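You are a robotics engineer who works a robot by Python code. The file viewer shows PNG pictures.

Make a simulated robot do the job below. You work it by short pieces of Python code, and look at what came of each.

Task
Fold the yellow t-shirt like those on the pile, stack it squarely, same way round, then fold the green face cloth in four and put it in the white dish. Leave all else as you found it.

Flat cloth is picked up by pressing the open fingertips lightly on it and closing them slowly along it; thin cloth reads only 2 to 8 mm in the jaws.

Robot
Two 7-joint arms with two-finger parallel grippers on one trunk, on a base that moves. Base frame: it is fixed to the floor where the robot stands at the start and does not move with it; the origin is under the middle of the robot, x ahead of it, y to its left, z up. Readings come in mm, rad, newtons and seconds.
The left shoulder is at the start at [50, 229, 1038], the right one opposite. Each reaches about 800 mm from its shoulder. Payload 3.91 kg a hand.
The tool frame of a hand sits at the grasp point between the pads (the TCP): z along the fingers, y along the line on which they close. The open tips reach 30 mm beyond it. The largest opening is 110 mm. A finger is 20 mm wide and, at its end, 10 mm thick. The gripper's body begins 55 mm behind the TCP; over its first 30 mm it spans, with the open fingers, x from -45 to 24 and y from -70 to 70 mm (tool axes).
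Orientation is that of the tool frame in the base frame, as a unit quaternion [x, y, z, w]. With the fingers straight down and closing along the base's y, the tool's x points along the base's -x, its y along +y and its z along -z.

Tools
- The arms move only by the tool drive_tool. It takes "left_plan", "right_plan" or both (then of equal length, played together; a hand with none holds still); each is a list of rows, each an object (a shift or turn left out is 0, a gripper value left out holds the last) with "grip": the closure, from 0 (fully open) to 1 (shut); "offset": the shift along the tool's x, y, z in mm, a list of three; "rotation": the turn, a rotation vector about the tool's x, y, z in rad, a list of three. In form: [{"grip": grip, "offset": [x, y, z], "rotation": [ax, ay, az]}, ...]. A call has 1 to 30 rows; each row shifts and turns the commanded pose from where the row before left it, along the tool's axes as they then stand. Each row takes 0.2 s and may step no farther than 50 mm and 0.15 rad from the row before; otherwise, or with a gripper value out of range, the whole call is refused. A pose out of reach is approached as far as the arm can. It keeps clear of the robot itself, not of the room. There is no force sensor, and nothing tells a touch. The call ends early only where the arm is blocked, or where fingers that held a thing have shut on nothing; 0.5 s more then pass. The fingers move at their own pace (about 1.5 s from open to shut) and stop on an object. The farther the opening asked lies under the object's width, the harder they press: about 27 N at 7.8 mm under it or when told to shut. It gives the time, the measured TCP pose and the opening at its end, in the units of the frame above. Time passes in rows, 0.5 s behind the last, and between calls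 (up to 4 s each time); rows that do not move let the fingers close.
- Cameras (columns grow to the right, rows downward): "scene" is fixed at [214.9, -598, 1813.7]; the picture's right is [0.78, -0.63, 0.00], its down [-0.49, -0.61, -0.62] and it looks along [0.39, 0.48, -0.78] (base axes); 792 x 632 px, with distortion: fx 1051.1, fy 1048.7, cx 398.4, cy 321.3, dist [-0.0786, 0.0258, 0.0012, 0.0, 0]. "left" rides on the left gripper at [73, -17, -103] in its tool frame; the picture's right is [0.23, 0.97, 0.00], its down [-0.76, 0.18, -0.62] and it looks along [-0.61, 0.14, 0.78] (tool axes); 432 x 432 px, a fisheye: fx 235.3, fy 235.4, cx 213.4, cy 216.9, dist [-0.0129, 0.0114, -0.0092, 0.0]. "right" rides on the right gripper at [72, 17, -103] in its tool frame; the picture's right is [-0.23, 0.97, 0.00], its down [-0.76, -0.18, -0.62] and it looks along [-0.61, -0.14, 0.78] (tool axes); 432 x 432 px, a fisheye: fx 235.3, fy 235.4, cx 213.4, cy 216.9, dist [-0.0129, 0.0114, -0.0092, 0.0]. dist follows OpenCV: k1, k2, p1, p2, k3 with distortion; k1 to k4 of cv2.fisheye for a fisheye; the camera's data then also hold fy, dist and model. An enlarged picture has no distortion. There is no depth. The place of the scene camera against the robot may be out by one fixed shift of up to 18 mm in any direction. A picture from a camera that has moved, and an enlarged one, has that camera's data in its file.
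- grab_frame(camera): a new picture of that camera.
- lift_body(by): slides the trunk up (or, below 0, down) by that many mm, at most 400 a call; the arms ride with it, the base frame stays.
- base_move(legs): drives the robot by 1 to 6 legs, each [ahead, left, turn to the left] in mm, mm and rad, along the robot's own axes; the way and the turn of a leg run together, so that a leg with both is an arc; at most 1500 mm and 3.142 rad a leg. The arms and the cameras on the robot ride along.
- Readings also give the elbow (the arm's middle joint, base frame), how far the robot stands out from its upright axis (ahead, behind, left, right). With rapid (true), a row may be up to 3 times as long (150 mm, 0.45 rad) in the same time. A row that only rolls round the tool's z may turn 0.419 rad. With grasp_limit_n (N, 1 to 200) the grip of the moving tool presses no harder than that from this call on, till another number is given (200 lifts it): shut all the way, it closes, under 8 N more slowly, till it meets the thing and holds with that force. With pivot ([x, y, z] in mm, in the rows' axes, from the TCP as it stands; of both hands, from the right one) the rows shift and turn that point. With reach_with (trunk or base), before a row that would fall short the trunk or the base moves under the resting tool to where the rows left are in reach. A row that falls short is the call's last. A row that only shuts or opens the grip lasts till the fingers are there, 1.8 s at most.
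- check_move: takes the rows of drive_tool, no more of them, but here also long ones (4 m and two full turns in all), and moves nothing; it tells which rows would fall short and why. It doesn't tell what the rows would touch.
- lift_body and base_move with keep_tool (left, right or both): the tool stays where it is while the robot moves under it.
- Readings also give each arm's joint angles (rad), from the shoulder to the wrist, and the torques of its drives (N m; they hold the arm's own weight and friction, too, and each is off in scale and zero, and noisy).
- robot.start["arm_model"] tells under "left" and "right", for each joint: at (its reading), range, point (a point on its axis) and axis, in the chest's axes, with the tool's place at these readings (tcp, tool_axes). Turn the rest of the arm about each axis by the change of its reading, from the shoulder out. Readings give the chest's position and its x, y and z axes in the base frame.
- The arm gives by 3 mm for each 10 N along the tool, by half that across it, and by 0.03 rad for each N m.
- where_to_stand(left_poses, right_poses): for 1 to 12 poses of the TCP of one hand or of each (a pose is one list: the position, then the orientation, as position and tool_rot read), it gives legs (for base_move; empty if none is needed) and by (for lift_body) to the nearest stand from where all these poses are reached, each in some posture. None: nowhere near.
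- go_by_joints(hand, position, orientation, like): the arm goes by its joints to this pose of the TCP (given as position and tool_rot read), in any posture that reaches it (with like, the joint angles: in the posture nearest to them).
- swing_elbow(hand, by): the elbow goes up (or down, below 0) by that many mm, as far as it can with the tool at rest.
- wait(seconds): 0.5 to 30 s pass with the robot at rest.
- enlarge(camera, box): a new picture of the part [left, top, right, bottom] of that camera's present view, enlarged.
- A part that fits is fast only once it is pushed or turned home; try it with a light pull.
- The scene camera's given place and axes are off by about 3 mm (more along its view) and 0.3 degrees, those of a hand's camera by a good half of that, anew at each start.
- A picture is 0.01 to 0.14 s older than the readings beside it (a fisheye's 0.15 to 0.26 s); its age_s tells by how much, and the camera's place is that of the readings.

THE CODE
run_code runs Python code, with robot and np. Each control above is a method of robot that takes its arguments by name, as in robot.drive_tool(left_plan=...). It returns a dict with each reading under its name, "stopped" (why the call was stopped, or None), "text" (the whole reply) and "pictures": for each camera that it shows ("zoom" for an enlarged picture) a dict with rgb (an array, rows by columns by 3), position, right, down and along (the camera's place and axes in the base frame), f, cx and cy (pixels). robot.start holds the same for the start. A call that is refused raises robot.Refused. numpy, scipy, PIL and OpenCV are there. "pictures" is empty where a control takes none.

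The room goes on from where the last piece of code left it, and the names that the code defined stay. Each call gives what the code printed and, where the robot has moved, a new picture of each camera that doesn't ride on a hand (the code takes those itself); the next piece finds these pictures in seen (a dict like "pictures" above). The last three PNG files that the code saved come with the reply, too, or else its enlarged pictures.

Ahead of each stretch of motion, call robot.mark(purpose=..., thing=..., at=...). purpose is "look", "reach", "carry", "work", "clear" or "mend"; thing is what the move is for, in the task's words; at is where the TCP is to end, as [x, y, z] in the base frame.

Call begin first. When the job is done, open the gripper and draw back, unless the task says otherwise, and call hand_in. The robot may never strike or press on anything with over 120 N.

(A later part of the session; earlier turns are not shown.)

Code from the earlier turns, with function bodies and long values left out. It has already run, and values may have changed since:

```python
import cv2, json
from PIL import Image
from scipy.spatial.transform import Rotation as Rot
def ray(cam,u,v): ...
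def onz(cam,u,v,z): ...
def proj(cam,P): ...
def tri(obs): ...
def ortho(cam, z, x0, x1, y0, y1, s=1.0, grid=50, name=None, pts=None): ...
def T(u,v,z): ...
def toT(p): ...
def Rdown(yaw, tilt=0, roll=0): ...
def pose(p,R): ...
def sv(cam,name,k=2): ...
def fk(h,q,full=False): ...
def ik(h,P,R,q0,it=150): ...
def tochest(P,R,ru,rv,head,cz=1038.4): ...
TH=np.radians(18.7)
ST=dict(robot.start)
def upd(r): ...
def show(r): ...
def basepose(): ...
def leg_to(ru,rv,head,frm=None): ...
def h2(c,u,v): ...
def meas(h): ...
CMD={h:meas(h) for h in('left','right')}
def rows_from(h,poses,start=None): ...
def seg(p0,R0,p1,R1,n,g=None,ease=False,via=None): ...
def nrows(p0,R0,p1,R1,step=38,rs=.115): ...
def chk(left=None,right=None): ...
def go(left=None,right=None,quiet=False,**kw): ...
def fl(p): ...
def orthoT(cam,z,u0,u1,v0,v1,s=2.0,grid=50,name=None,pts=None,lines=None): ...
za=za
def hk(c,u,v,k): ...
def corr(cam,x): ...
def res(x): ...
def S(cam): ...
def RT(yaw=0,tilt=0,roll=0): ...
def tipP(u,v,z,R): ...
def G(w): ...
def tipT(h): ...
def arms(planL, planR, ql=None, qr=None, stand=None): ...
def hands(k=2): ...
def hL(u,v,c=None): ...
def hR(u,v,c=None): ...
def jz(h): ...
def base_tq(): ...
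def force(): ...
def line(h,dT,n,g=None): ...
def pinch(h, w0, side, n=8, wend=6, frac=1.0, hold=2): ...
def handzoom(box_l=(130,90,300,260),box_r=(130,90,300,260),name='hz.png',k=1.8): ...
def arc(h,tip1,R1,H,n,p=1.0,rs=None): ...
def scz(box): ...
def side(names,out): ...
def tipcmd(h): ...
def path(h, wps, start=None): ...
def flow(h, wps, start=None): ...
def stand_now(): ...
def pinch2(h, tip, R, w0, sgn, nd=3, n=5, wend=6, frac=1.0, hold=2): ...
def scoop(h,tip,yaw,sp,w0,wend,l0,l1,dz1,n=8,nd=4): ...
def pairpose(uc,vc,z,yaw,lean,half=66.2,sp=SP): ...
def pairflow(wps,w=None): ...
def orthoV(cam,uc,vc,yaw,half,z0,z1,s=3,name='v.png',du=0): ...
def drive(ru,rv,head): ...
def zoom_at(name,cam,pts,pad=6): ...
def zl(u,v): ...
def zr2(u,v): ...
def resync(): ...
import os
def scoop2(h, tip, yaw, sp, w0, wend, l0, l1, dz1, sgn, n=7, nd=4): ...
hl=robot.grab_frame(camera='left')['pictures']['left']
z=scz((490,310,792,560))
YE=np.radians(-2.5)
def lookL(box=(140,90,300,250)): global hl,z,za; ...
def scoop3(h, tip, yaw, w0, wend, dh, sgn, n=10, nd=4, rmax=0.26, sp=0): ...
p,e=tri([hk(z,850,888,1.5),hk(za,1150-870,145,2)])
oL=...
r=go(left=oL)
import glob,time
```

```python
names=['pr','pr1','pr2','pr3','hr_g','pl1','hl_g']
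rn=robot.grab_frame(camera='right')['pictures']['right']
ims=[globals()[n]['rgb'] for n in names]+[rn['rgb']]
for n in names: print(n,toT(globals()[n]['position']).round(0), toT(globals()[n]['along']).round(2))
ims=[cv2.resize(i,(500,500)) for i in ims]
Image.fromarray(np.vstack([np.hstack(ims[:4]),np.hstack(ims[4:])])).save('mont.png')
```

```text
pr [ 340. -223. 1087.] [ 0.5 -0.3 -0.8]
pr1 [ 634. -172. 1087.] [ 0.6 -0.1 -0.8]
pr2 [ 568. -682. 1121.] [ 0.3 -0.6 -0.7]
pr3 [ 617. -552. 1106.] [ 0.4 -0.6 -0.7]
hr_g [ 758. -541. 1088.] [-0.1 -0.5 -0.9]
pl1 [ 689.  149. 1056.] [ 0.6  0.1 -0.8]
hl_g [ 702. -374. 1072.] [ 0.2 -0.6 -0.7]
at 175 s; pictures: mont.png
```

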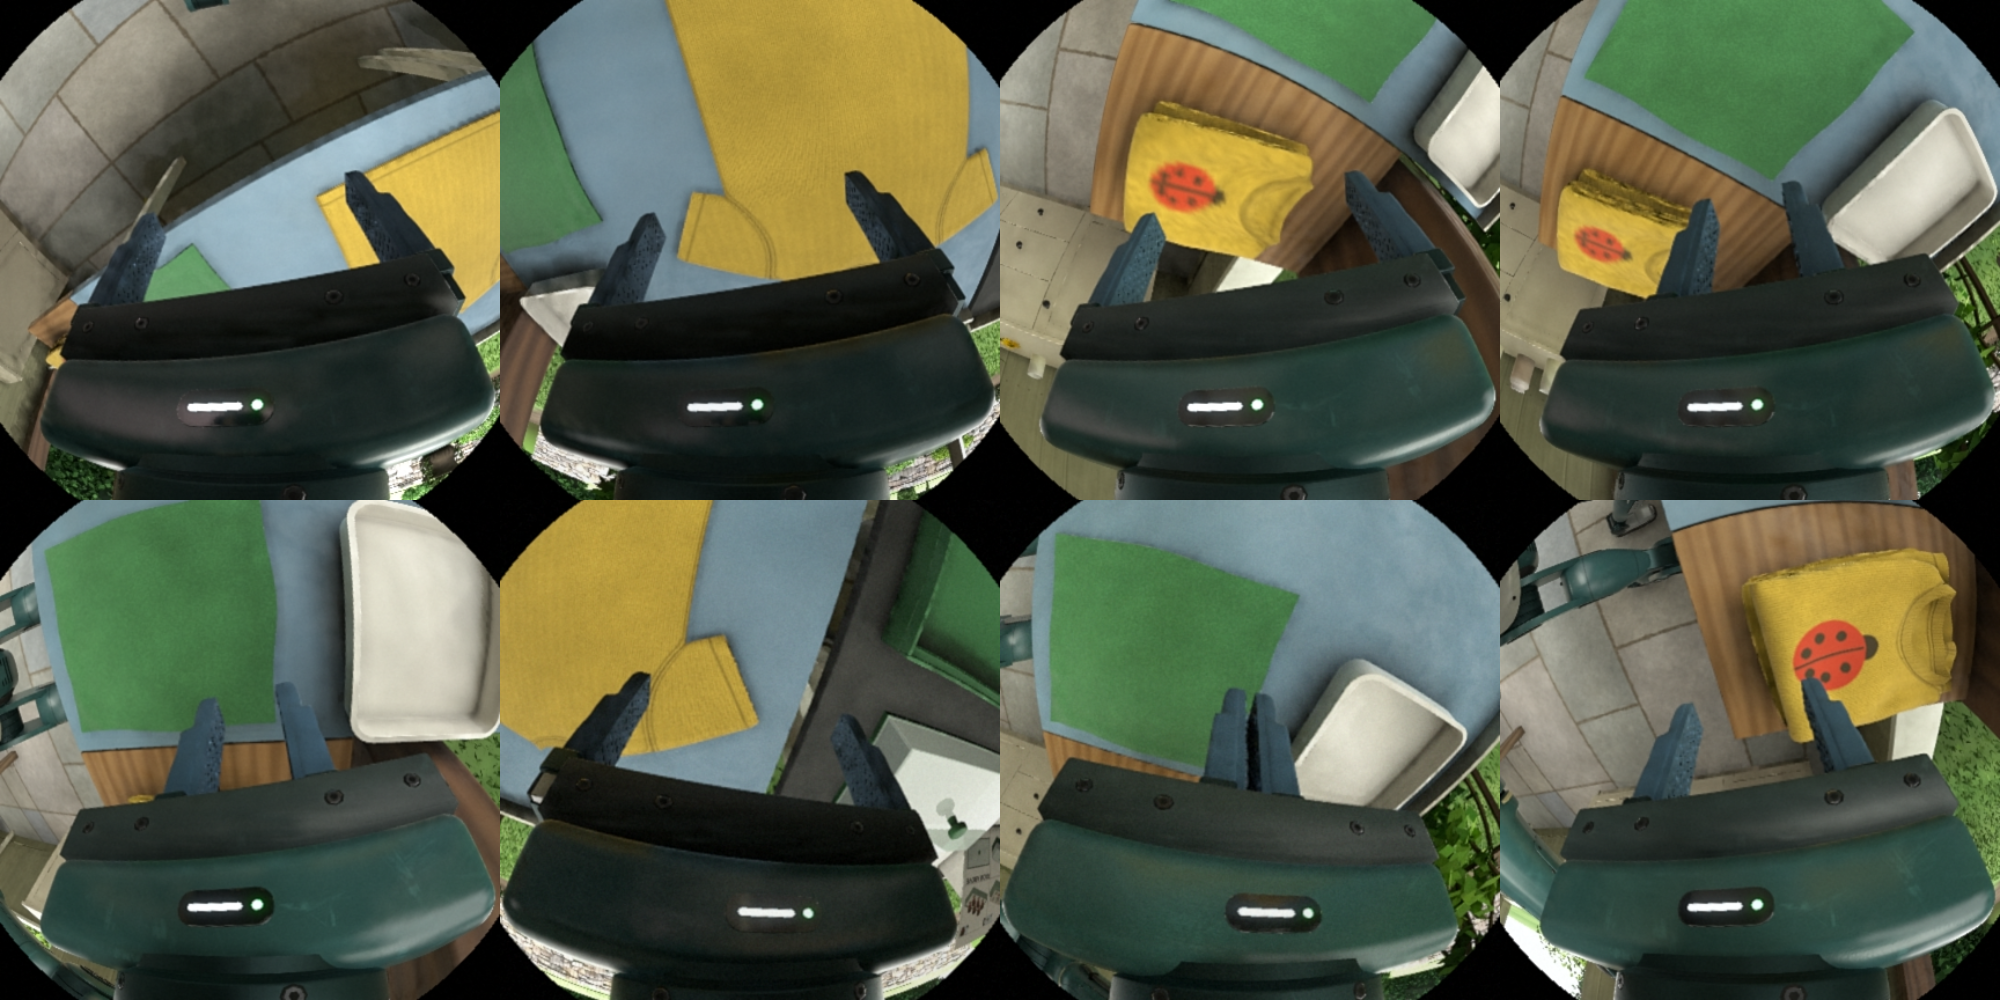

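View /workdir/runs/start0/mont.png

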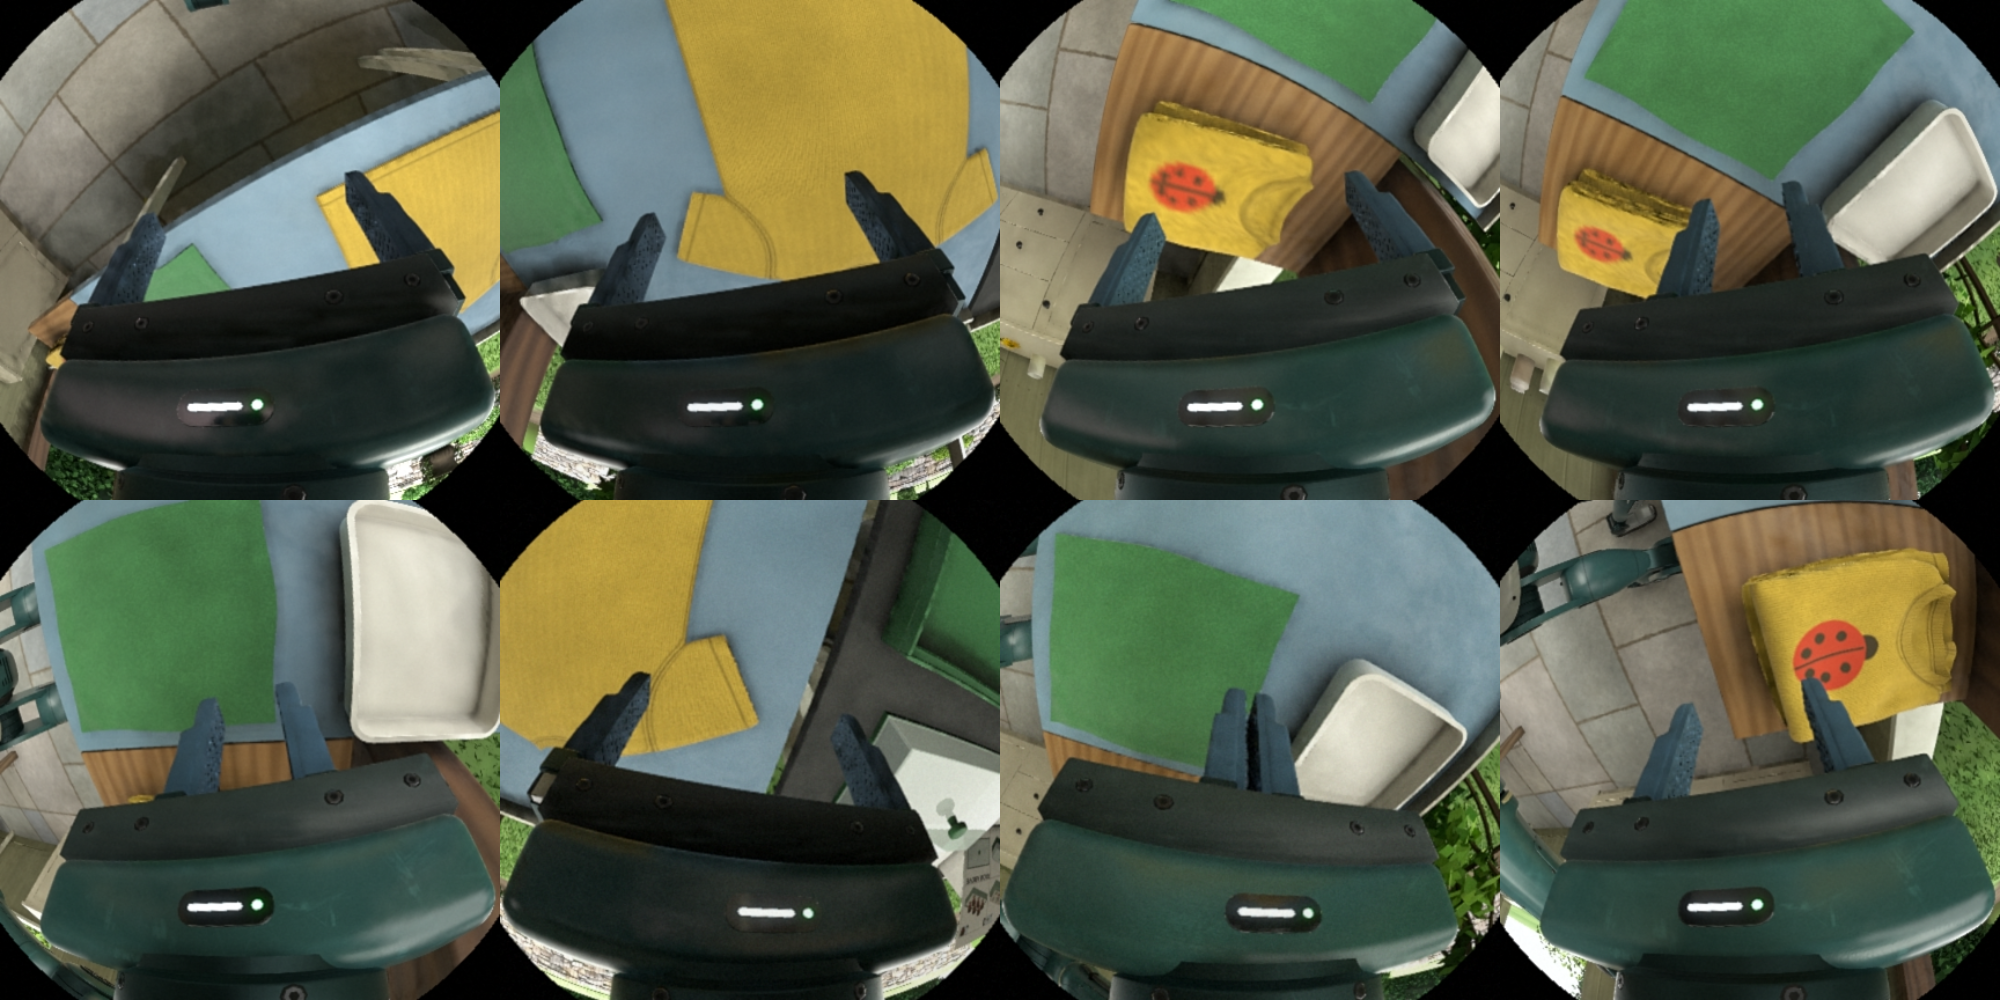

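```python
def testposes(stand,poses,h='left'):
    q=np.array(ST[h+'_joint angles'])
    for nm,tip,R in poses:
        P=T(*tip)-30*R[:,2]; Pc,Rc=tochest(P,R,*stand)
        q,e=ik(h,Pc,Rc,q); print(nm,round(e,1),q.round(2))
YP=np.radians(-6)
poses=[('hover',(684,-560,910),RT(np.radians(-5),0,-0.05)),('pick',(693,-546,802),RT(YP,0.1,-0.17)),('pick2',(691,-562,802),RT(YP,0.1,-0.4)),('up',(700,-600,975),RT(YP,0.1,-0.2)),
('over',(938,-620,975),RT(0,0.1,-0.2)),('touch',(938,-615,925),RT(0,0.1,-0.25)),('mid',(938,-560,880),RT(0,0.1,-0.35)),('end',(938,-520,820),RT(0,0.1,-0.45)),('off',(930,-500,930),RT(0,0.1,-0.2))]
print(toT(RT(0,0.1,0)[:,2]*100))
for st in ((245,-545,TH-np.radians(25),1038.4),(245,-545,TH-np.radians(28),1038.4),(255,-545,TH-np.radians(27),1038.4)):
    print(st); testposes(st,poses)
print(leg_to(245,-545,TH-np.radians(25)))
g=orthoT(seen['scene'] if False else S(robot.grab_frame(camera='scene')['pictures']['scene']),843,800,1100,-720,-400,s=2.5,grid=20,name='o.png')
```

```text
[ 10.    0.  -99.5]
(245, -545, np.float64(-0.10995574287564275), 1038.4)
hover 0.0 [ 1.96  0.84 -1.74  1.99  1.86 -1.53  1.48]
pick 0.0 [ 1.76  0.99 -1.87  2.15  1.5  -1.22  1.49]
pick2 0.0 [ 1.7   1.11 -1.84  2.18  1.5  -1.    1.39]
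up 0.0 [ 2.04  0.8  -1.65  1.91  1.89 -1.5   1.45]
over 0.1 [ 1.87  0.36 -1.69  0.64  1.84 -1.58  0.72]
touch 0.0 [ 1.79  0.47 -1.69  0.82  1.84 -1.44  0.77]
mid 0.1 [ 1.71  0.72 -1.67  1.06  1.85 -1.3   0.73]
end 0.0 [ 1.57  0.87 -1.64  1.14  1.9  -1.15  0.6 ]
off 0.0 [ 1.84  0.78 -1.7   1.1   1.79 -1.51  0.74]
(245, -545, np.float64(-0.16231562043547265), 1038.4)
hover 0.3 [ 1.98  0.92 -1.74  2.04  1.86 -1.55  1.51]
pick 0.0 [ 1.77  1.07 -1.88  2.2   1.48 -1.23  1.51]
pick2 0.0 [ 1.71  1.19 -1.86  2.23  1.48 -1.    1.41]
up 0.0 [ 2.06  0.87 -1.65  1.95  1.89 -1.51  1.47]
over 0.1 [ 1.88  0.48 -1.7   0.77  1.83 -1.57  0.78]
touch 0.1 [ 1.81  0.58 -1.7   0.92  1.82 -1.44  0.82]
mid 0.1 [ 1.72  0.82 -1.68  1.13  1.84 -1.3   0.76]
end 0.0 [ 1.58  0.97 -1.66  1.21  1.9  -1.14  0.63]
off 0.0 [ 1.86  0.88 -1.7   1.17  1.78 -1.51  0.77]
(255, -545, np.float64(-0.14486232791552933), 1038.4)
hover 0.2 [ 1.98  0.89 -1.74  2.06  1.87 -1.54  1.53]
pick 0.0 [ 1.77  1.05 -1.88  2.22  1.48 -1.23  1.54]
pick2 0.0 [ 1.71  1.17 -1.86  2.25  1.46 -1.    1.44]
up 0.0 [ 2.06  0.85 -1.65  1.97  1.9  -1.5   1.49]
over 0.1 [ 1.89  0.48 -1.7   0.82  1.83 -1.56  0.81]
touch 0.1 [ 1.81  0.58 -1.7   0.97  1.82 -1.43  0.85]
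mid 0.1 [ 1.73  0.81 -1.68  1.17  1.84 -1.29  0.79]
end 0.0 [ 1.58  0.96 -1.66  1.25  1.89 -1.13  0.65]
off 0.0 [ 1.86  0.88 -1.7   1.21  1.78 -1.51  0.8 ]
[40.39935666243533, 7.147087117811425, -0.4333506165593571]
at 175 s; pictures: o.png
```

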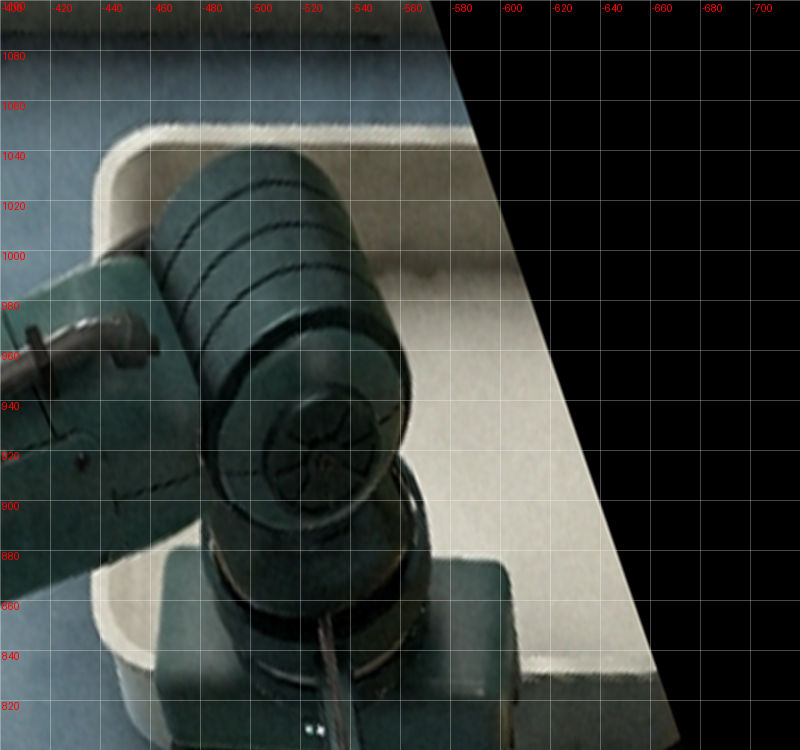

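```python
robot.mark(purpose='reach',thing='green face cloth',at=fl(CMD['left'][0]))
r=upd(robot.base_move(legs=[leg_to(245,-545,TH-np.radians(26))],keep_tool='left')); show(r); print(r['text'][:300])
resync(); print(tipT('left'), np.round(Rot.from_matrix(RT(0,0,0).T@meas('left')[1]).as_rotvec(),3))
lookL((60,40,280,260))
orthoT(hl,813,560,820,-740,-460,s=3,grid=20,name='o.png');
```

```text
stopped stopped in leg 1: the robot was blocked (the scanner: something stands in the base's way); the commanded pose is now the measured one t 178.3
left T [ 683.8 -556.6  940.6] w 59.9 q [1.864, 0.354, -1.676, 1.543, 1.866, -1.534, 1.204] elb [ 585.1 -264.5 1123. ]
right T [ 483.2 -881.5 1020.2] w 59.9 q [2.086, 1.309, -1.487, 2.18, -1.107, 1.953, -0.602] elb [  288.2 -1076.4  1089.1]
base [377.9, -445.6, 0.21] chestT [ 214.3 -541.2 1038.9] out [510.0, 300.0, 380.0, 590.0]
t: 178.3
left_position: [826.2, -308.0, 940.6]
left_tool_rot: [-0.119, 0.993, -0.024, 0.001]
left_width: 59.9
left_joint angles: [1.864, 0.354, -1.676, 1.543, 1.866, -1.534, 1.204]
left_joint torques: [19.25, 0.37, 4.34, -1.32, -0.09, 0.18, -0.05]
left_elbow: [639.0, -63.0, 1123.0]
right_position: [
[ 683.6 -558.1  910.6] [0.048 0.006 0.088]
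at 178 s; pictures: scene, ab.png, sc.png, o.png
```

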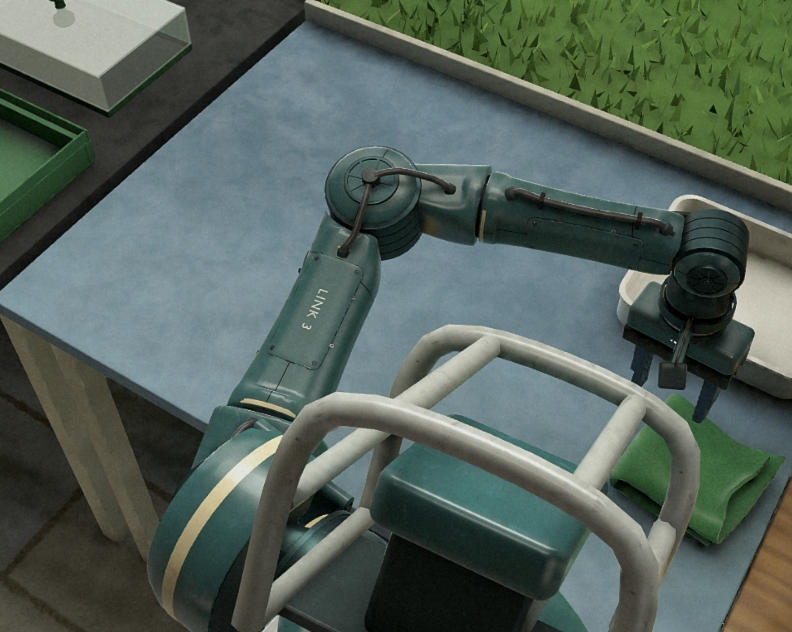

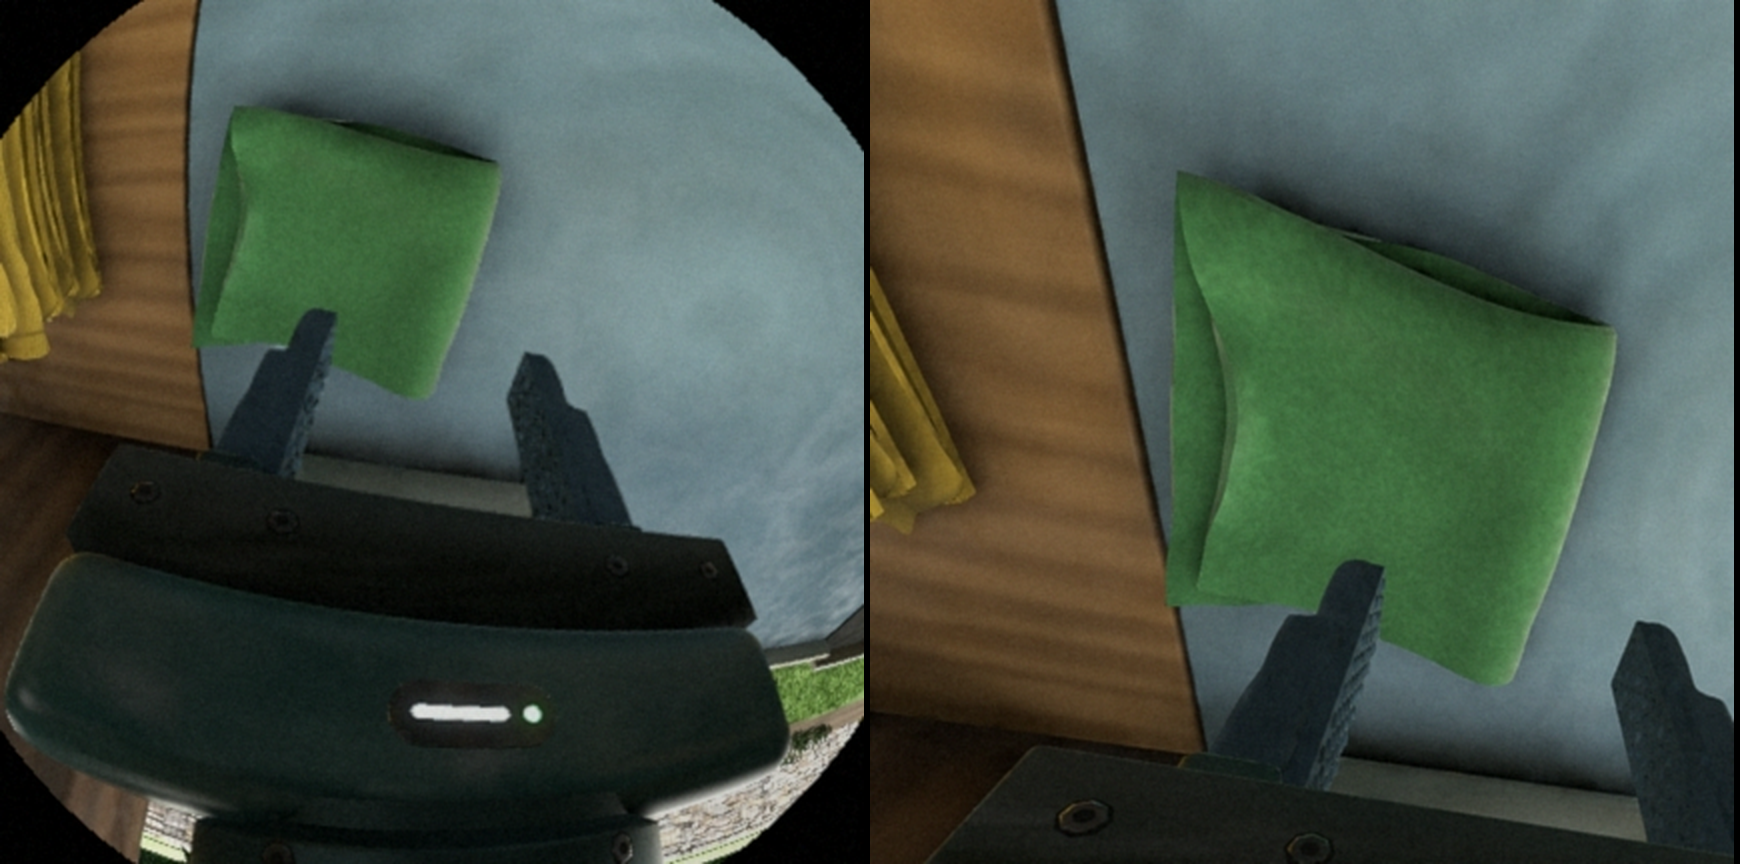

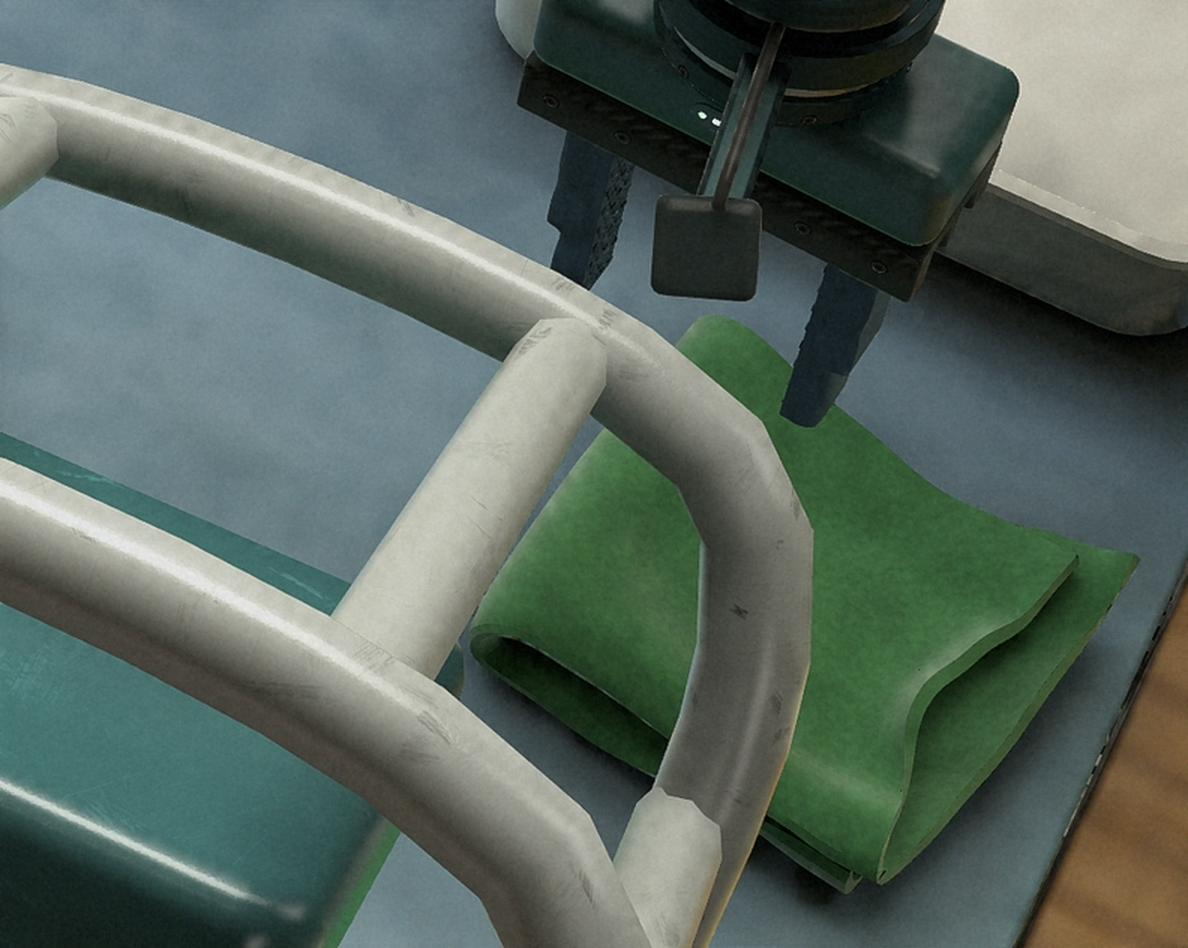

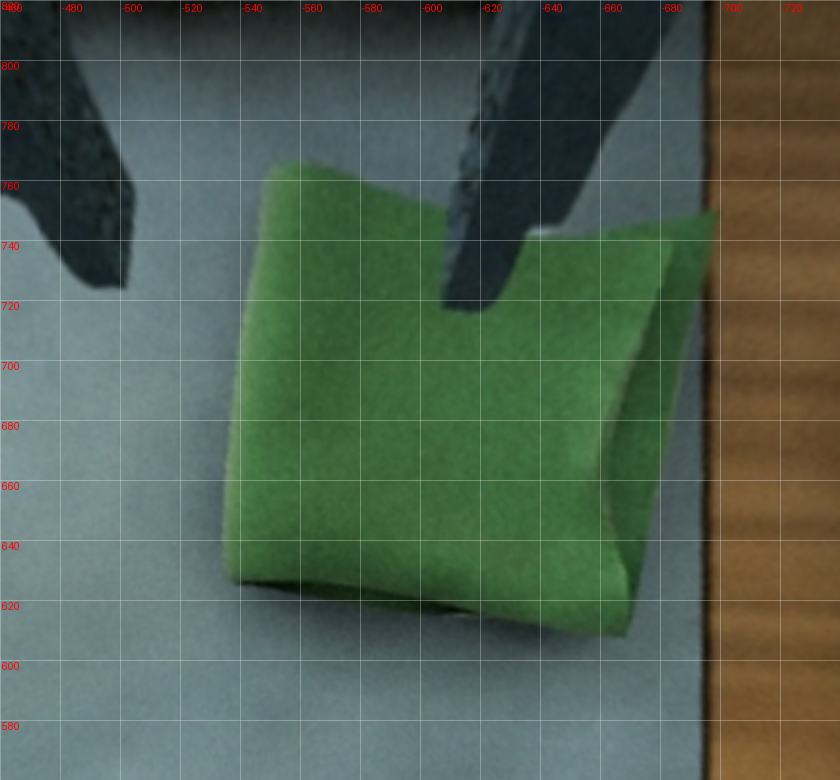

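```python
poses=[('hover',(684,-560,910),RT(np.radians(-5),0,-0.05)),('pick',(693,-550,802),RT(YP,0.15,-0.17)),('pick2',(691,-566,802),RT(YP,0.15,-0.4)),('up',(700,-600,975),RT(YP,0.15,-0.2)),
('over',(938,-620,975),RT(0,0.15,-0.2)),('touch',(938,-615,925),RT(0,0.15,-0.25)),('mid',(938,-560,880),RT(0,0.15,-0.35)),('end',(938,-520,820),RT(0,0.15,-0.45)),('off',(930,-500,930),RT(0,0.15,-0.2))]
for st in ((207,-528,TH-np.radians(33),1038.4),(207,-528,TH-np.radians(30),1038.4)):
    print(st); testposes(st,poses)
print(leg_to(207,-528,TH-np.radians(33)))
rn=robot.grab_frame(camera='right')['pictures']['right']; sv(rn,'rn.png',2)
for p in ((35,-1041,1090),(35,-1041,0),(297,-952,0),(35,-1041,800)): print(p,proj(rn,T(*p)[None])*2)
```

```text
(207, -528, np.float64(-0.24958208303518914), 1038.4)
hover 0.0 [ 1.96  0.99 -1.74  1.96  1.83 -1.58  1.45]
pick 0.0 [ 1.76  1.14 -1.87  2.15  1.43 -1.24  1.49]
pick2 0.0 [ 1.71  1.25 -1.85  2.17  1.44 -1.    1.39]
up 0.0 [ 2.04  0.94 -1.66  1.91  1.81 -1.54  1.44]
over 0.1 [ 1.87  0.5  -1.7   0.63  1.77 -1.55  0.7 ]
touch 0.3 [ 1.79  0.61 -1.69  0.81  1.77 -1.42  0.75]
mid 0.1 [ 1.71  0.86 -1.66  1.04  1.8  -1.28  0.71]
end 0.0 [ 1.56  1.01 -1.64  1.12  1.88 -1.12  0.57]
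off 0.0 [ 1.85  0.92 -1.69  1.09  1.72 -1.49  0.73]
(207, -528, np.float64(-0.19722220547535918), 1038.4)
hover 0.0 [ 1.94  0.9  -1.74  1.91  1.84 -1.57  1.43]
pick 0.0 [ 1.75  1.05 -1.86  2.1   1.45 -1.23  1.47]
pick2 0.0 [ 1.69  1.17 -1.84  2.13  1.46 -0.99  1.38]
up 0.0 [ 2.03  0.86 -1.66  1.87  1.81 -1.51  1.41]
over 0.2 [ 1.85  0.35 -1.69  0.46  1.78 -1.56  0.62]
touch 0.0 [ 1.78  0.5  -1.68  0.69  1.79 -1.43  0.7 ]
mid 0.2 [ 1.7   0.76 -1.65  0.96  1.81 -1.29  0.68]
end 0.0 [ 1.55  0.91 -1.62  1.05  1.88 -1.13  0.55]
off 0.0 [ 1.83  0.83 -1.69  1.01  1.74 -1.48  0.7 ]
[-11.443959882621007, 10.003523148917346, -0.459313495043827]
(35, -1041, 1090) [[ 33.64478529 726.8836094 ]]
(35, -1041, 0) [[282.34883966 275.15713083]]
(297, -952, 0) [[362.10912229 203.98421611]]
(35, -1041, 800) [[126.12651201 510.00286708]]
at 178 s; pictures: rn.png
```

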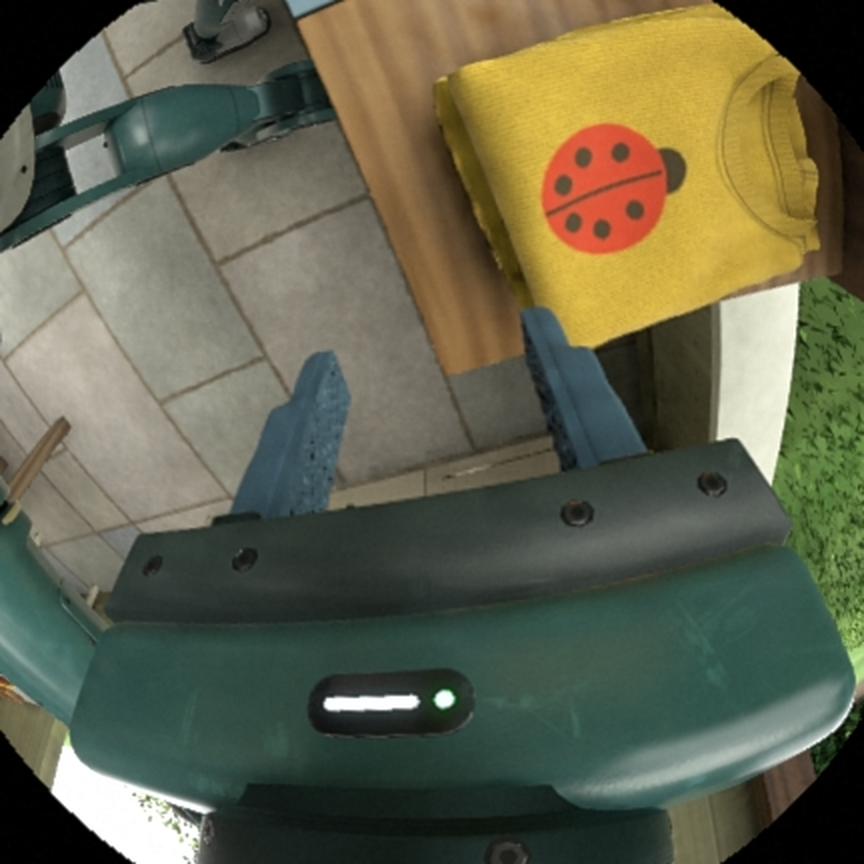

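```python
robot.mark(purpose='reach',thing='green face cloth',at=fl(CMD['left'][0]))
r=upd(robot.base_move(legs=[leg_to(208,-524,TH-np.radians(34))],keep_tool='left')); show(r)
resync(); print(tipT('left'), np.round(Rot.from_matrix(RT(0,0,0).T@meas('left')[1]).as_rotvec(),3))
lookL((60,40,280,260))
orthoT(hl,813,560,820,-740,-460,s=3,grid=20,name='o.png');
```

```text
stopped None t 182.9
left T [ 684.9 -559.7  940.5] w 59.9 q [1.96, 1.007, -1.744, 1.969, 1.833, -1.59, 1.456] elb [ 662.4 -251.7 1104.9]
right T [ 288.7 -950.3 1020. ] w 59.9 q [2.084, 1.309, -1.489, 2.18, -1.107, 1.951, -0.602] elb [   25.3 -1032.5  1089. ]
base [366.6, -431.0, -0.271] chestT [ 209.1 -523.8 1039.2] out [460.0, 300.0, 540.0, 590.0]
[ 684.6 -561.1  910.5] [0.047 0.008 0.098]
at 183 s; pictures: scene, ab.png, sc.png, o.png
```

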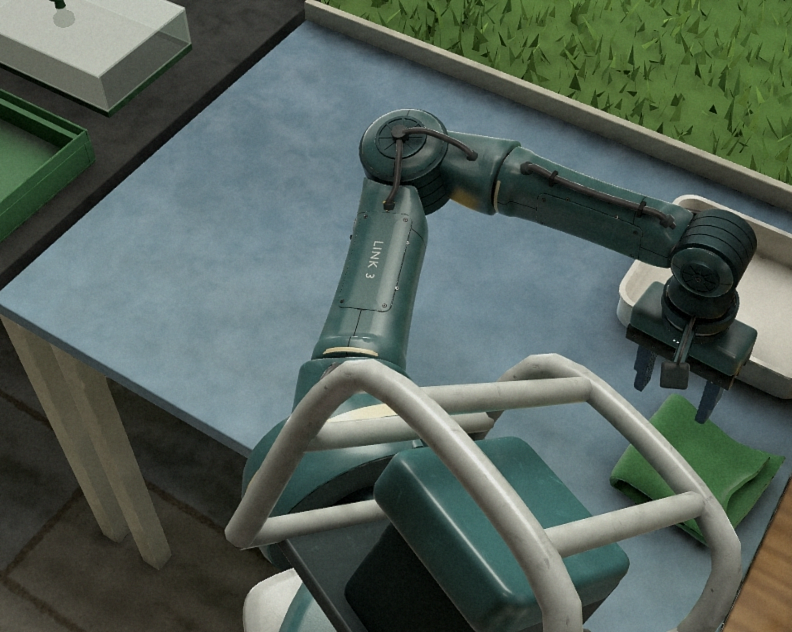

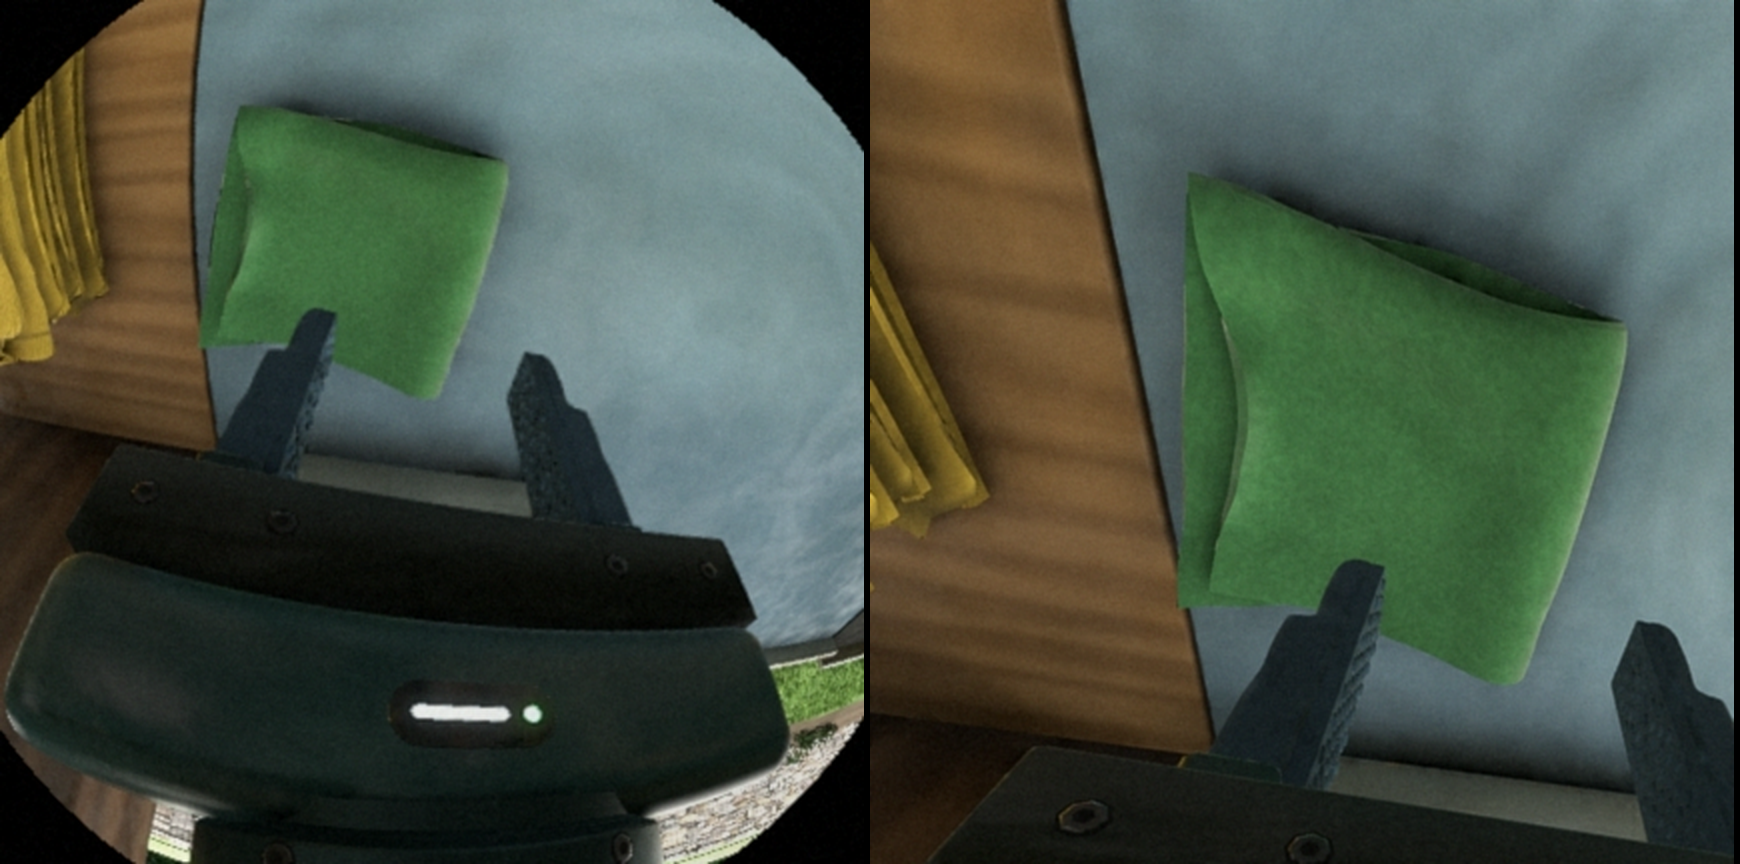

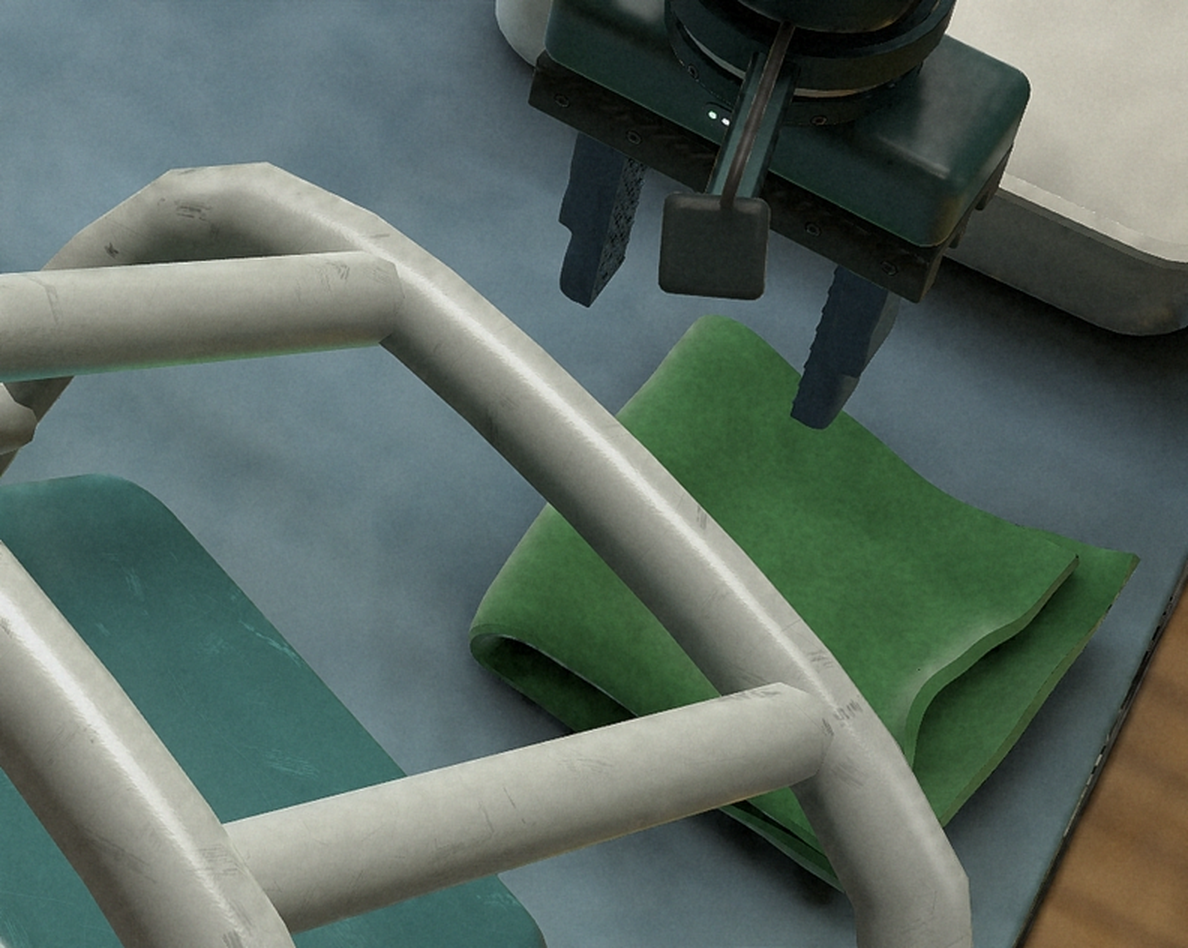

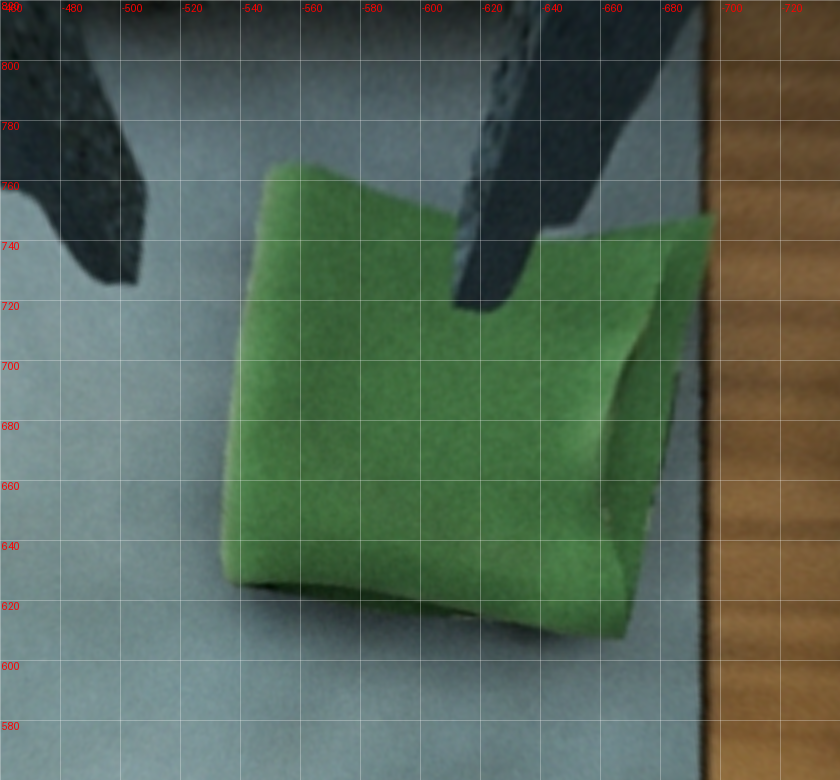

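```python
sL=scoop3('left',(692,-550,802.5),YP,48,17,9,-1,n=8,nd=5,rmax=0.36,sp=0.15)
for i in range(5): sL[i]=(sL[i][0],sL[i][1],G(48))
sL=sL+[sL[-1]]
r=chk(left=sL); assert 'every row' in r['text']
robot.mark(purpose='reach',thing='green face cloth',at=fl(sL[-1][0]))
r=go(left=sL)
print(tipT('left'),tipcmd('left'))
lookL((110,70,330,290))
```

```text
left_plan 17 max step 22.1 0.042
every row is in reach
left err [ 0.2 -0.8  4.6] rot 0.014
stopped None t 187.2
left T [ 687.1 -555.2  834.9] w 11.5 q [1.723, 1.264, -1.845, 2.196, 1.431, -1.051, 1.426] elb [ 635.4 -187.6 1050. ]
right T [ 288.1 -950.3 1020. ] w 59.9 q [2.086, 1.307, -1.487, 2.178, -1.105, 1.955, -0.602] elb [   25.3 -1032.5  1089. ]
base [366.6, -431.0, -0.271] chestT [ 208.6 -524.1 1037.8] out [440.0, 300.0, 580.0, 590.0]
[ 690.2 -566.5  807.3] [ 690.  -565.4  802.5]
at 187 s; pictures: scene, ab.png, sc.png
```

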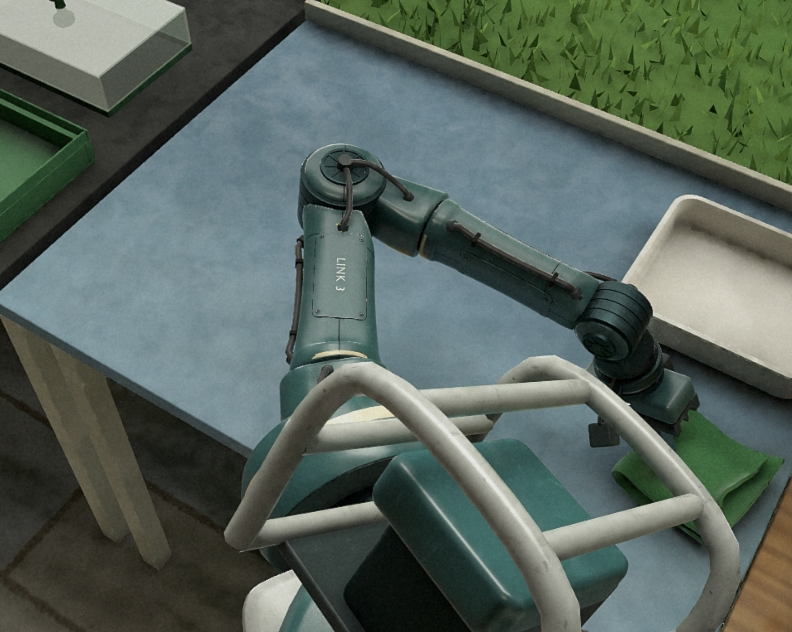

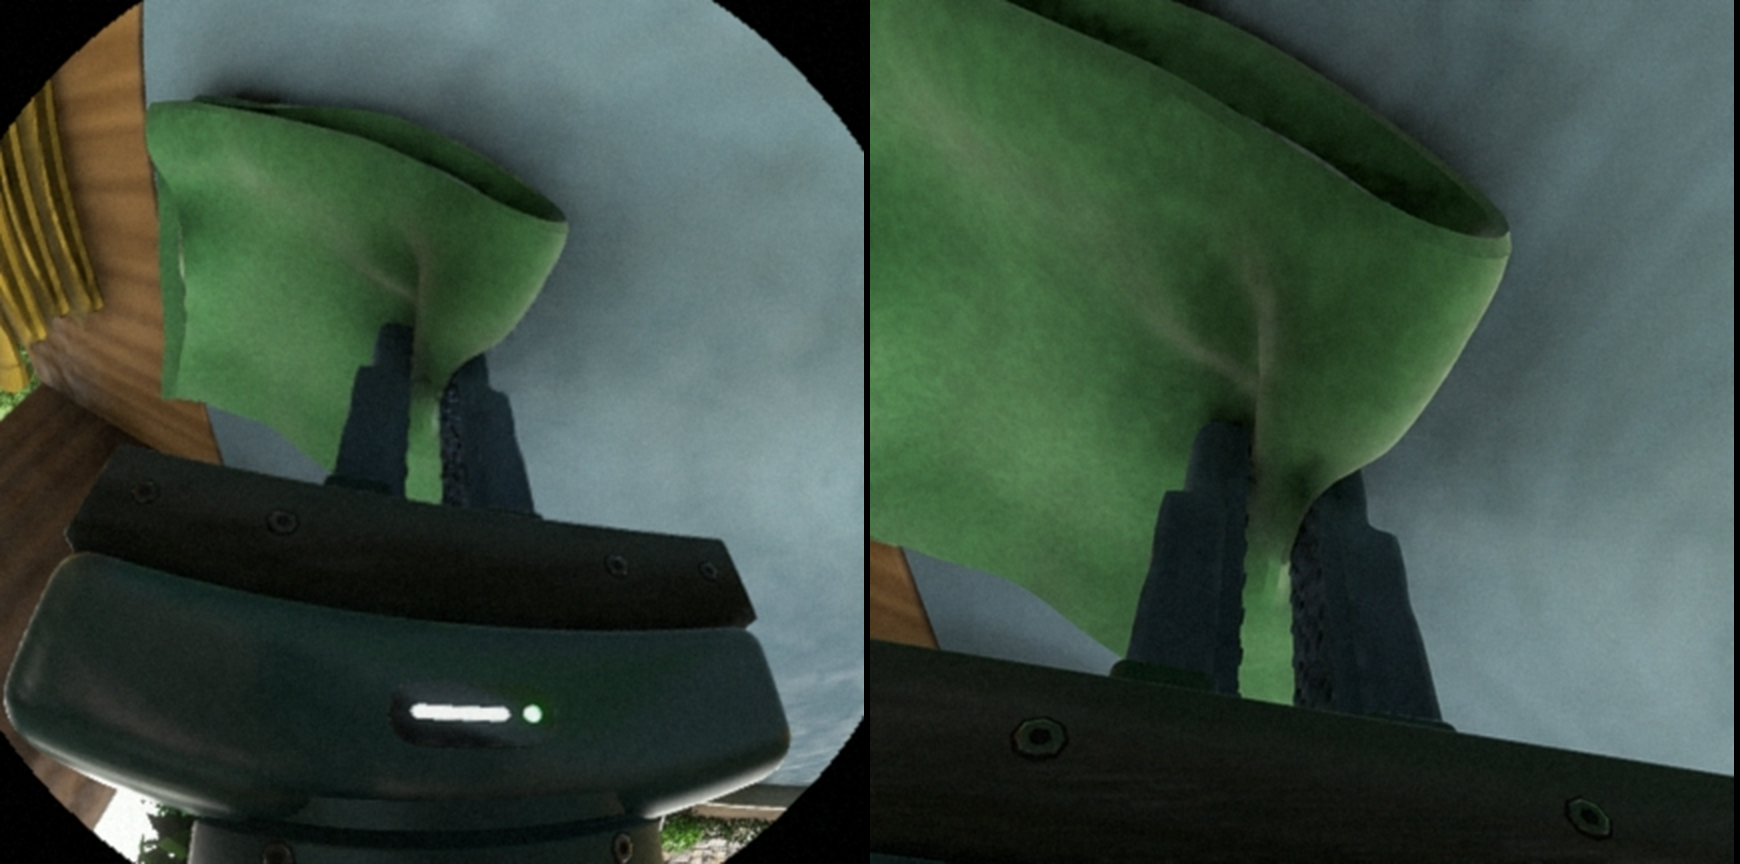

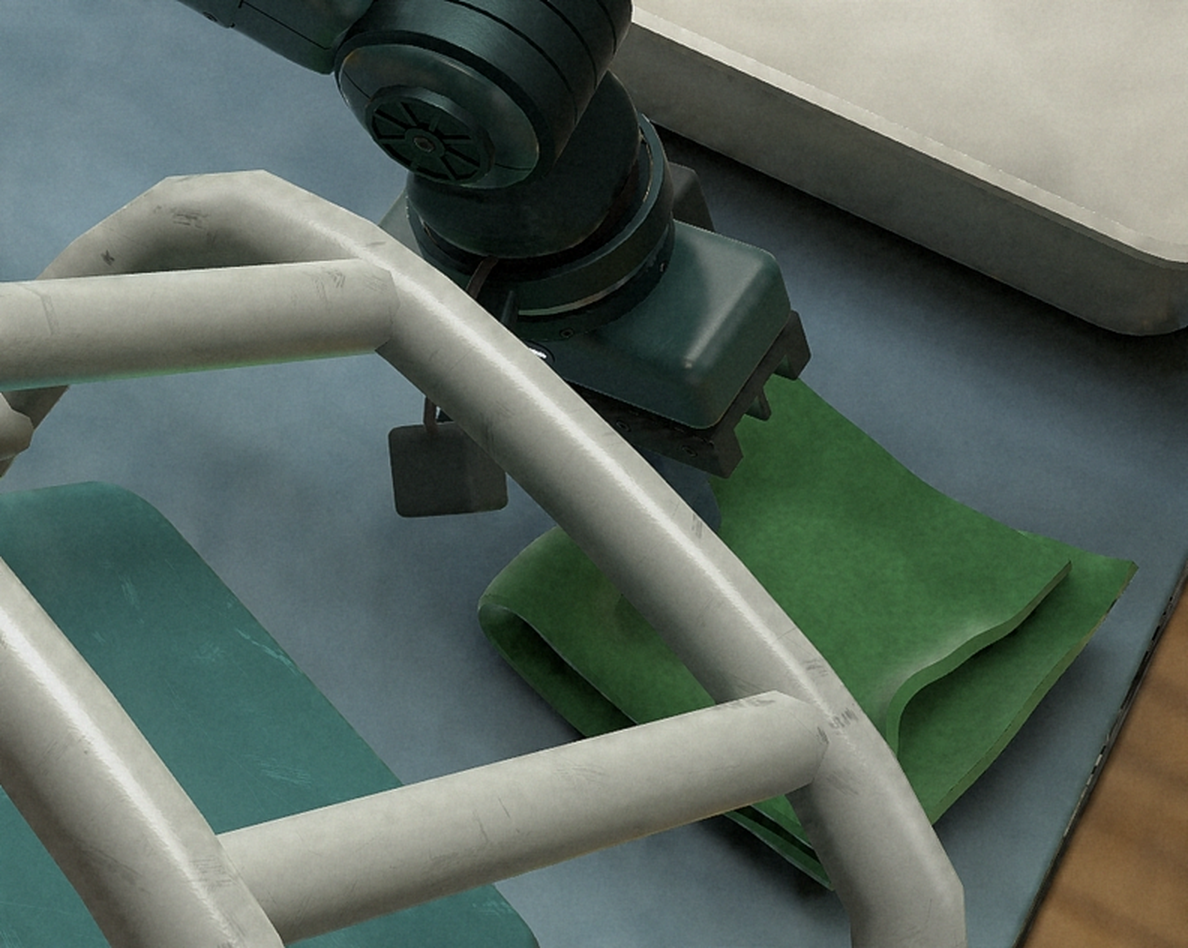

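```python
uL=flow('left',[(2,(690,-567,828),RT(YP,0.15,-0.35),None),(5,(689,-578,880),RT(YP,0.15,-0.3),None),(8,(694,-594,935),RT(YP,0.15,-0.25),None),(11,(730,-606,978),RT(np.radians(-3),0.15,-0.22),None)])
r=chk(left=uL); assert 'every row' in r['text']
robot.mark(purpose='carry',thing='green face cloth',at=fl(T(938,-520,850)))
r=go(left=uL)
print(tipT('left'),tipcmd('left'))
lookL((110,70,330,290))
```

```text
left_plan 11 max step 21.2 0.021
every row is in reach
left err [ 0.5 -0.1  0.5] rot 0.004
stopped None t 189.8
left T [ 726.5 -599.3 1007.4] w 10.4 q [2.019, 0.949, -1.653, 1.827, 1.782, -1.536, 1.424] elb [ 663.  -265.5 1122.7]
right T [ 288.8 -950.2 1020.1] w 59.9 q [2.086, 1.309, -1.487, 2.18, -1.107, 1.953, -0.602] elb [   25.3 -1032.5  1089. ]
base [366.6, -431.0, -0.271] chestT [ 209.1 -523.9 1038.7] out [500.0, 300.0, 530.0, 590.0]
[ 730.5 -606.1  978.5] [ 730. -606.  978.]
at 190 s; pictures: scene, ab.png, sc.png
```

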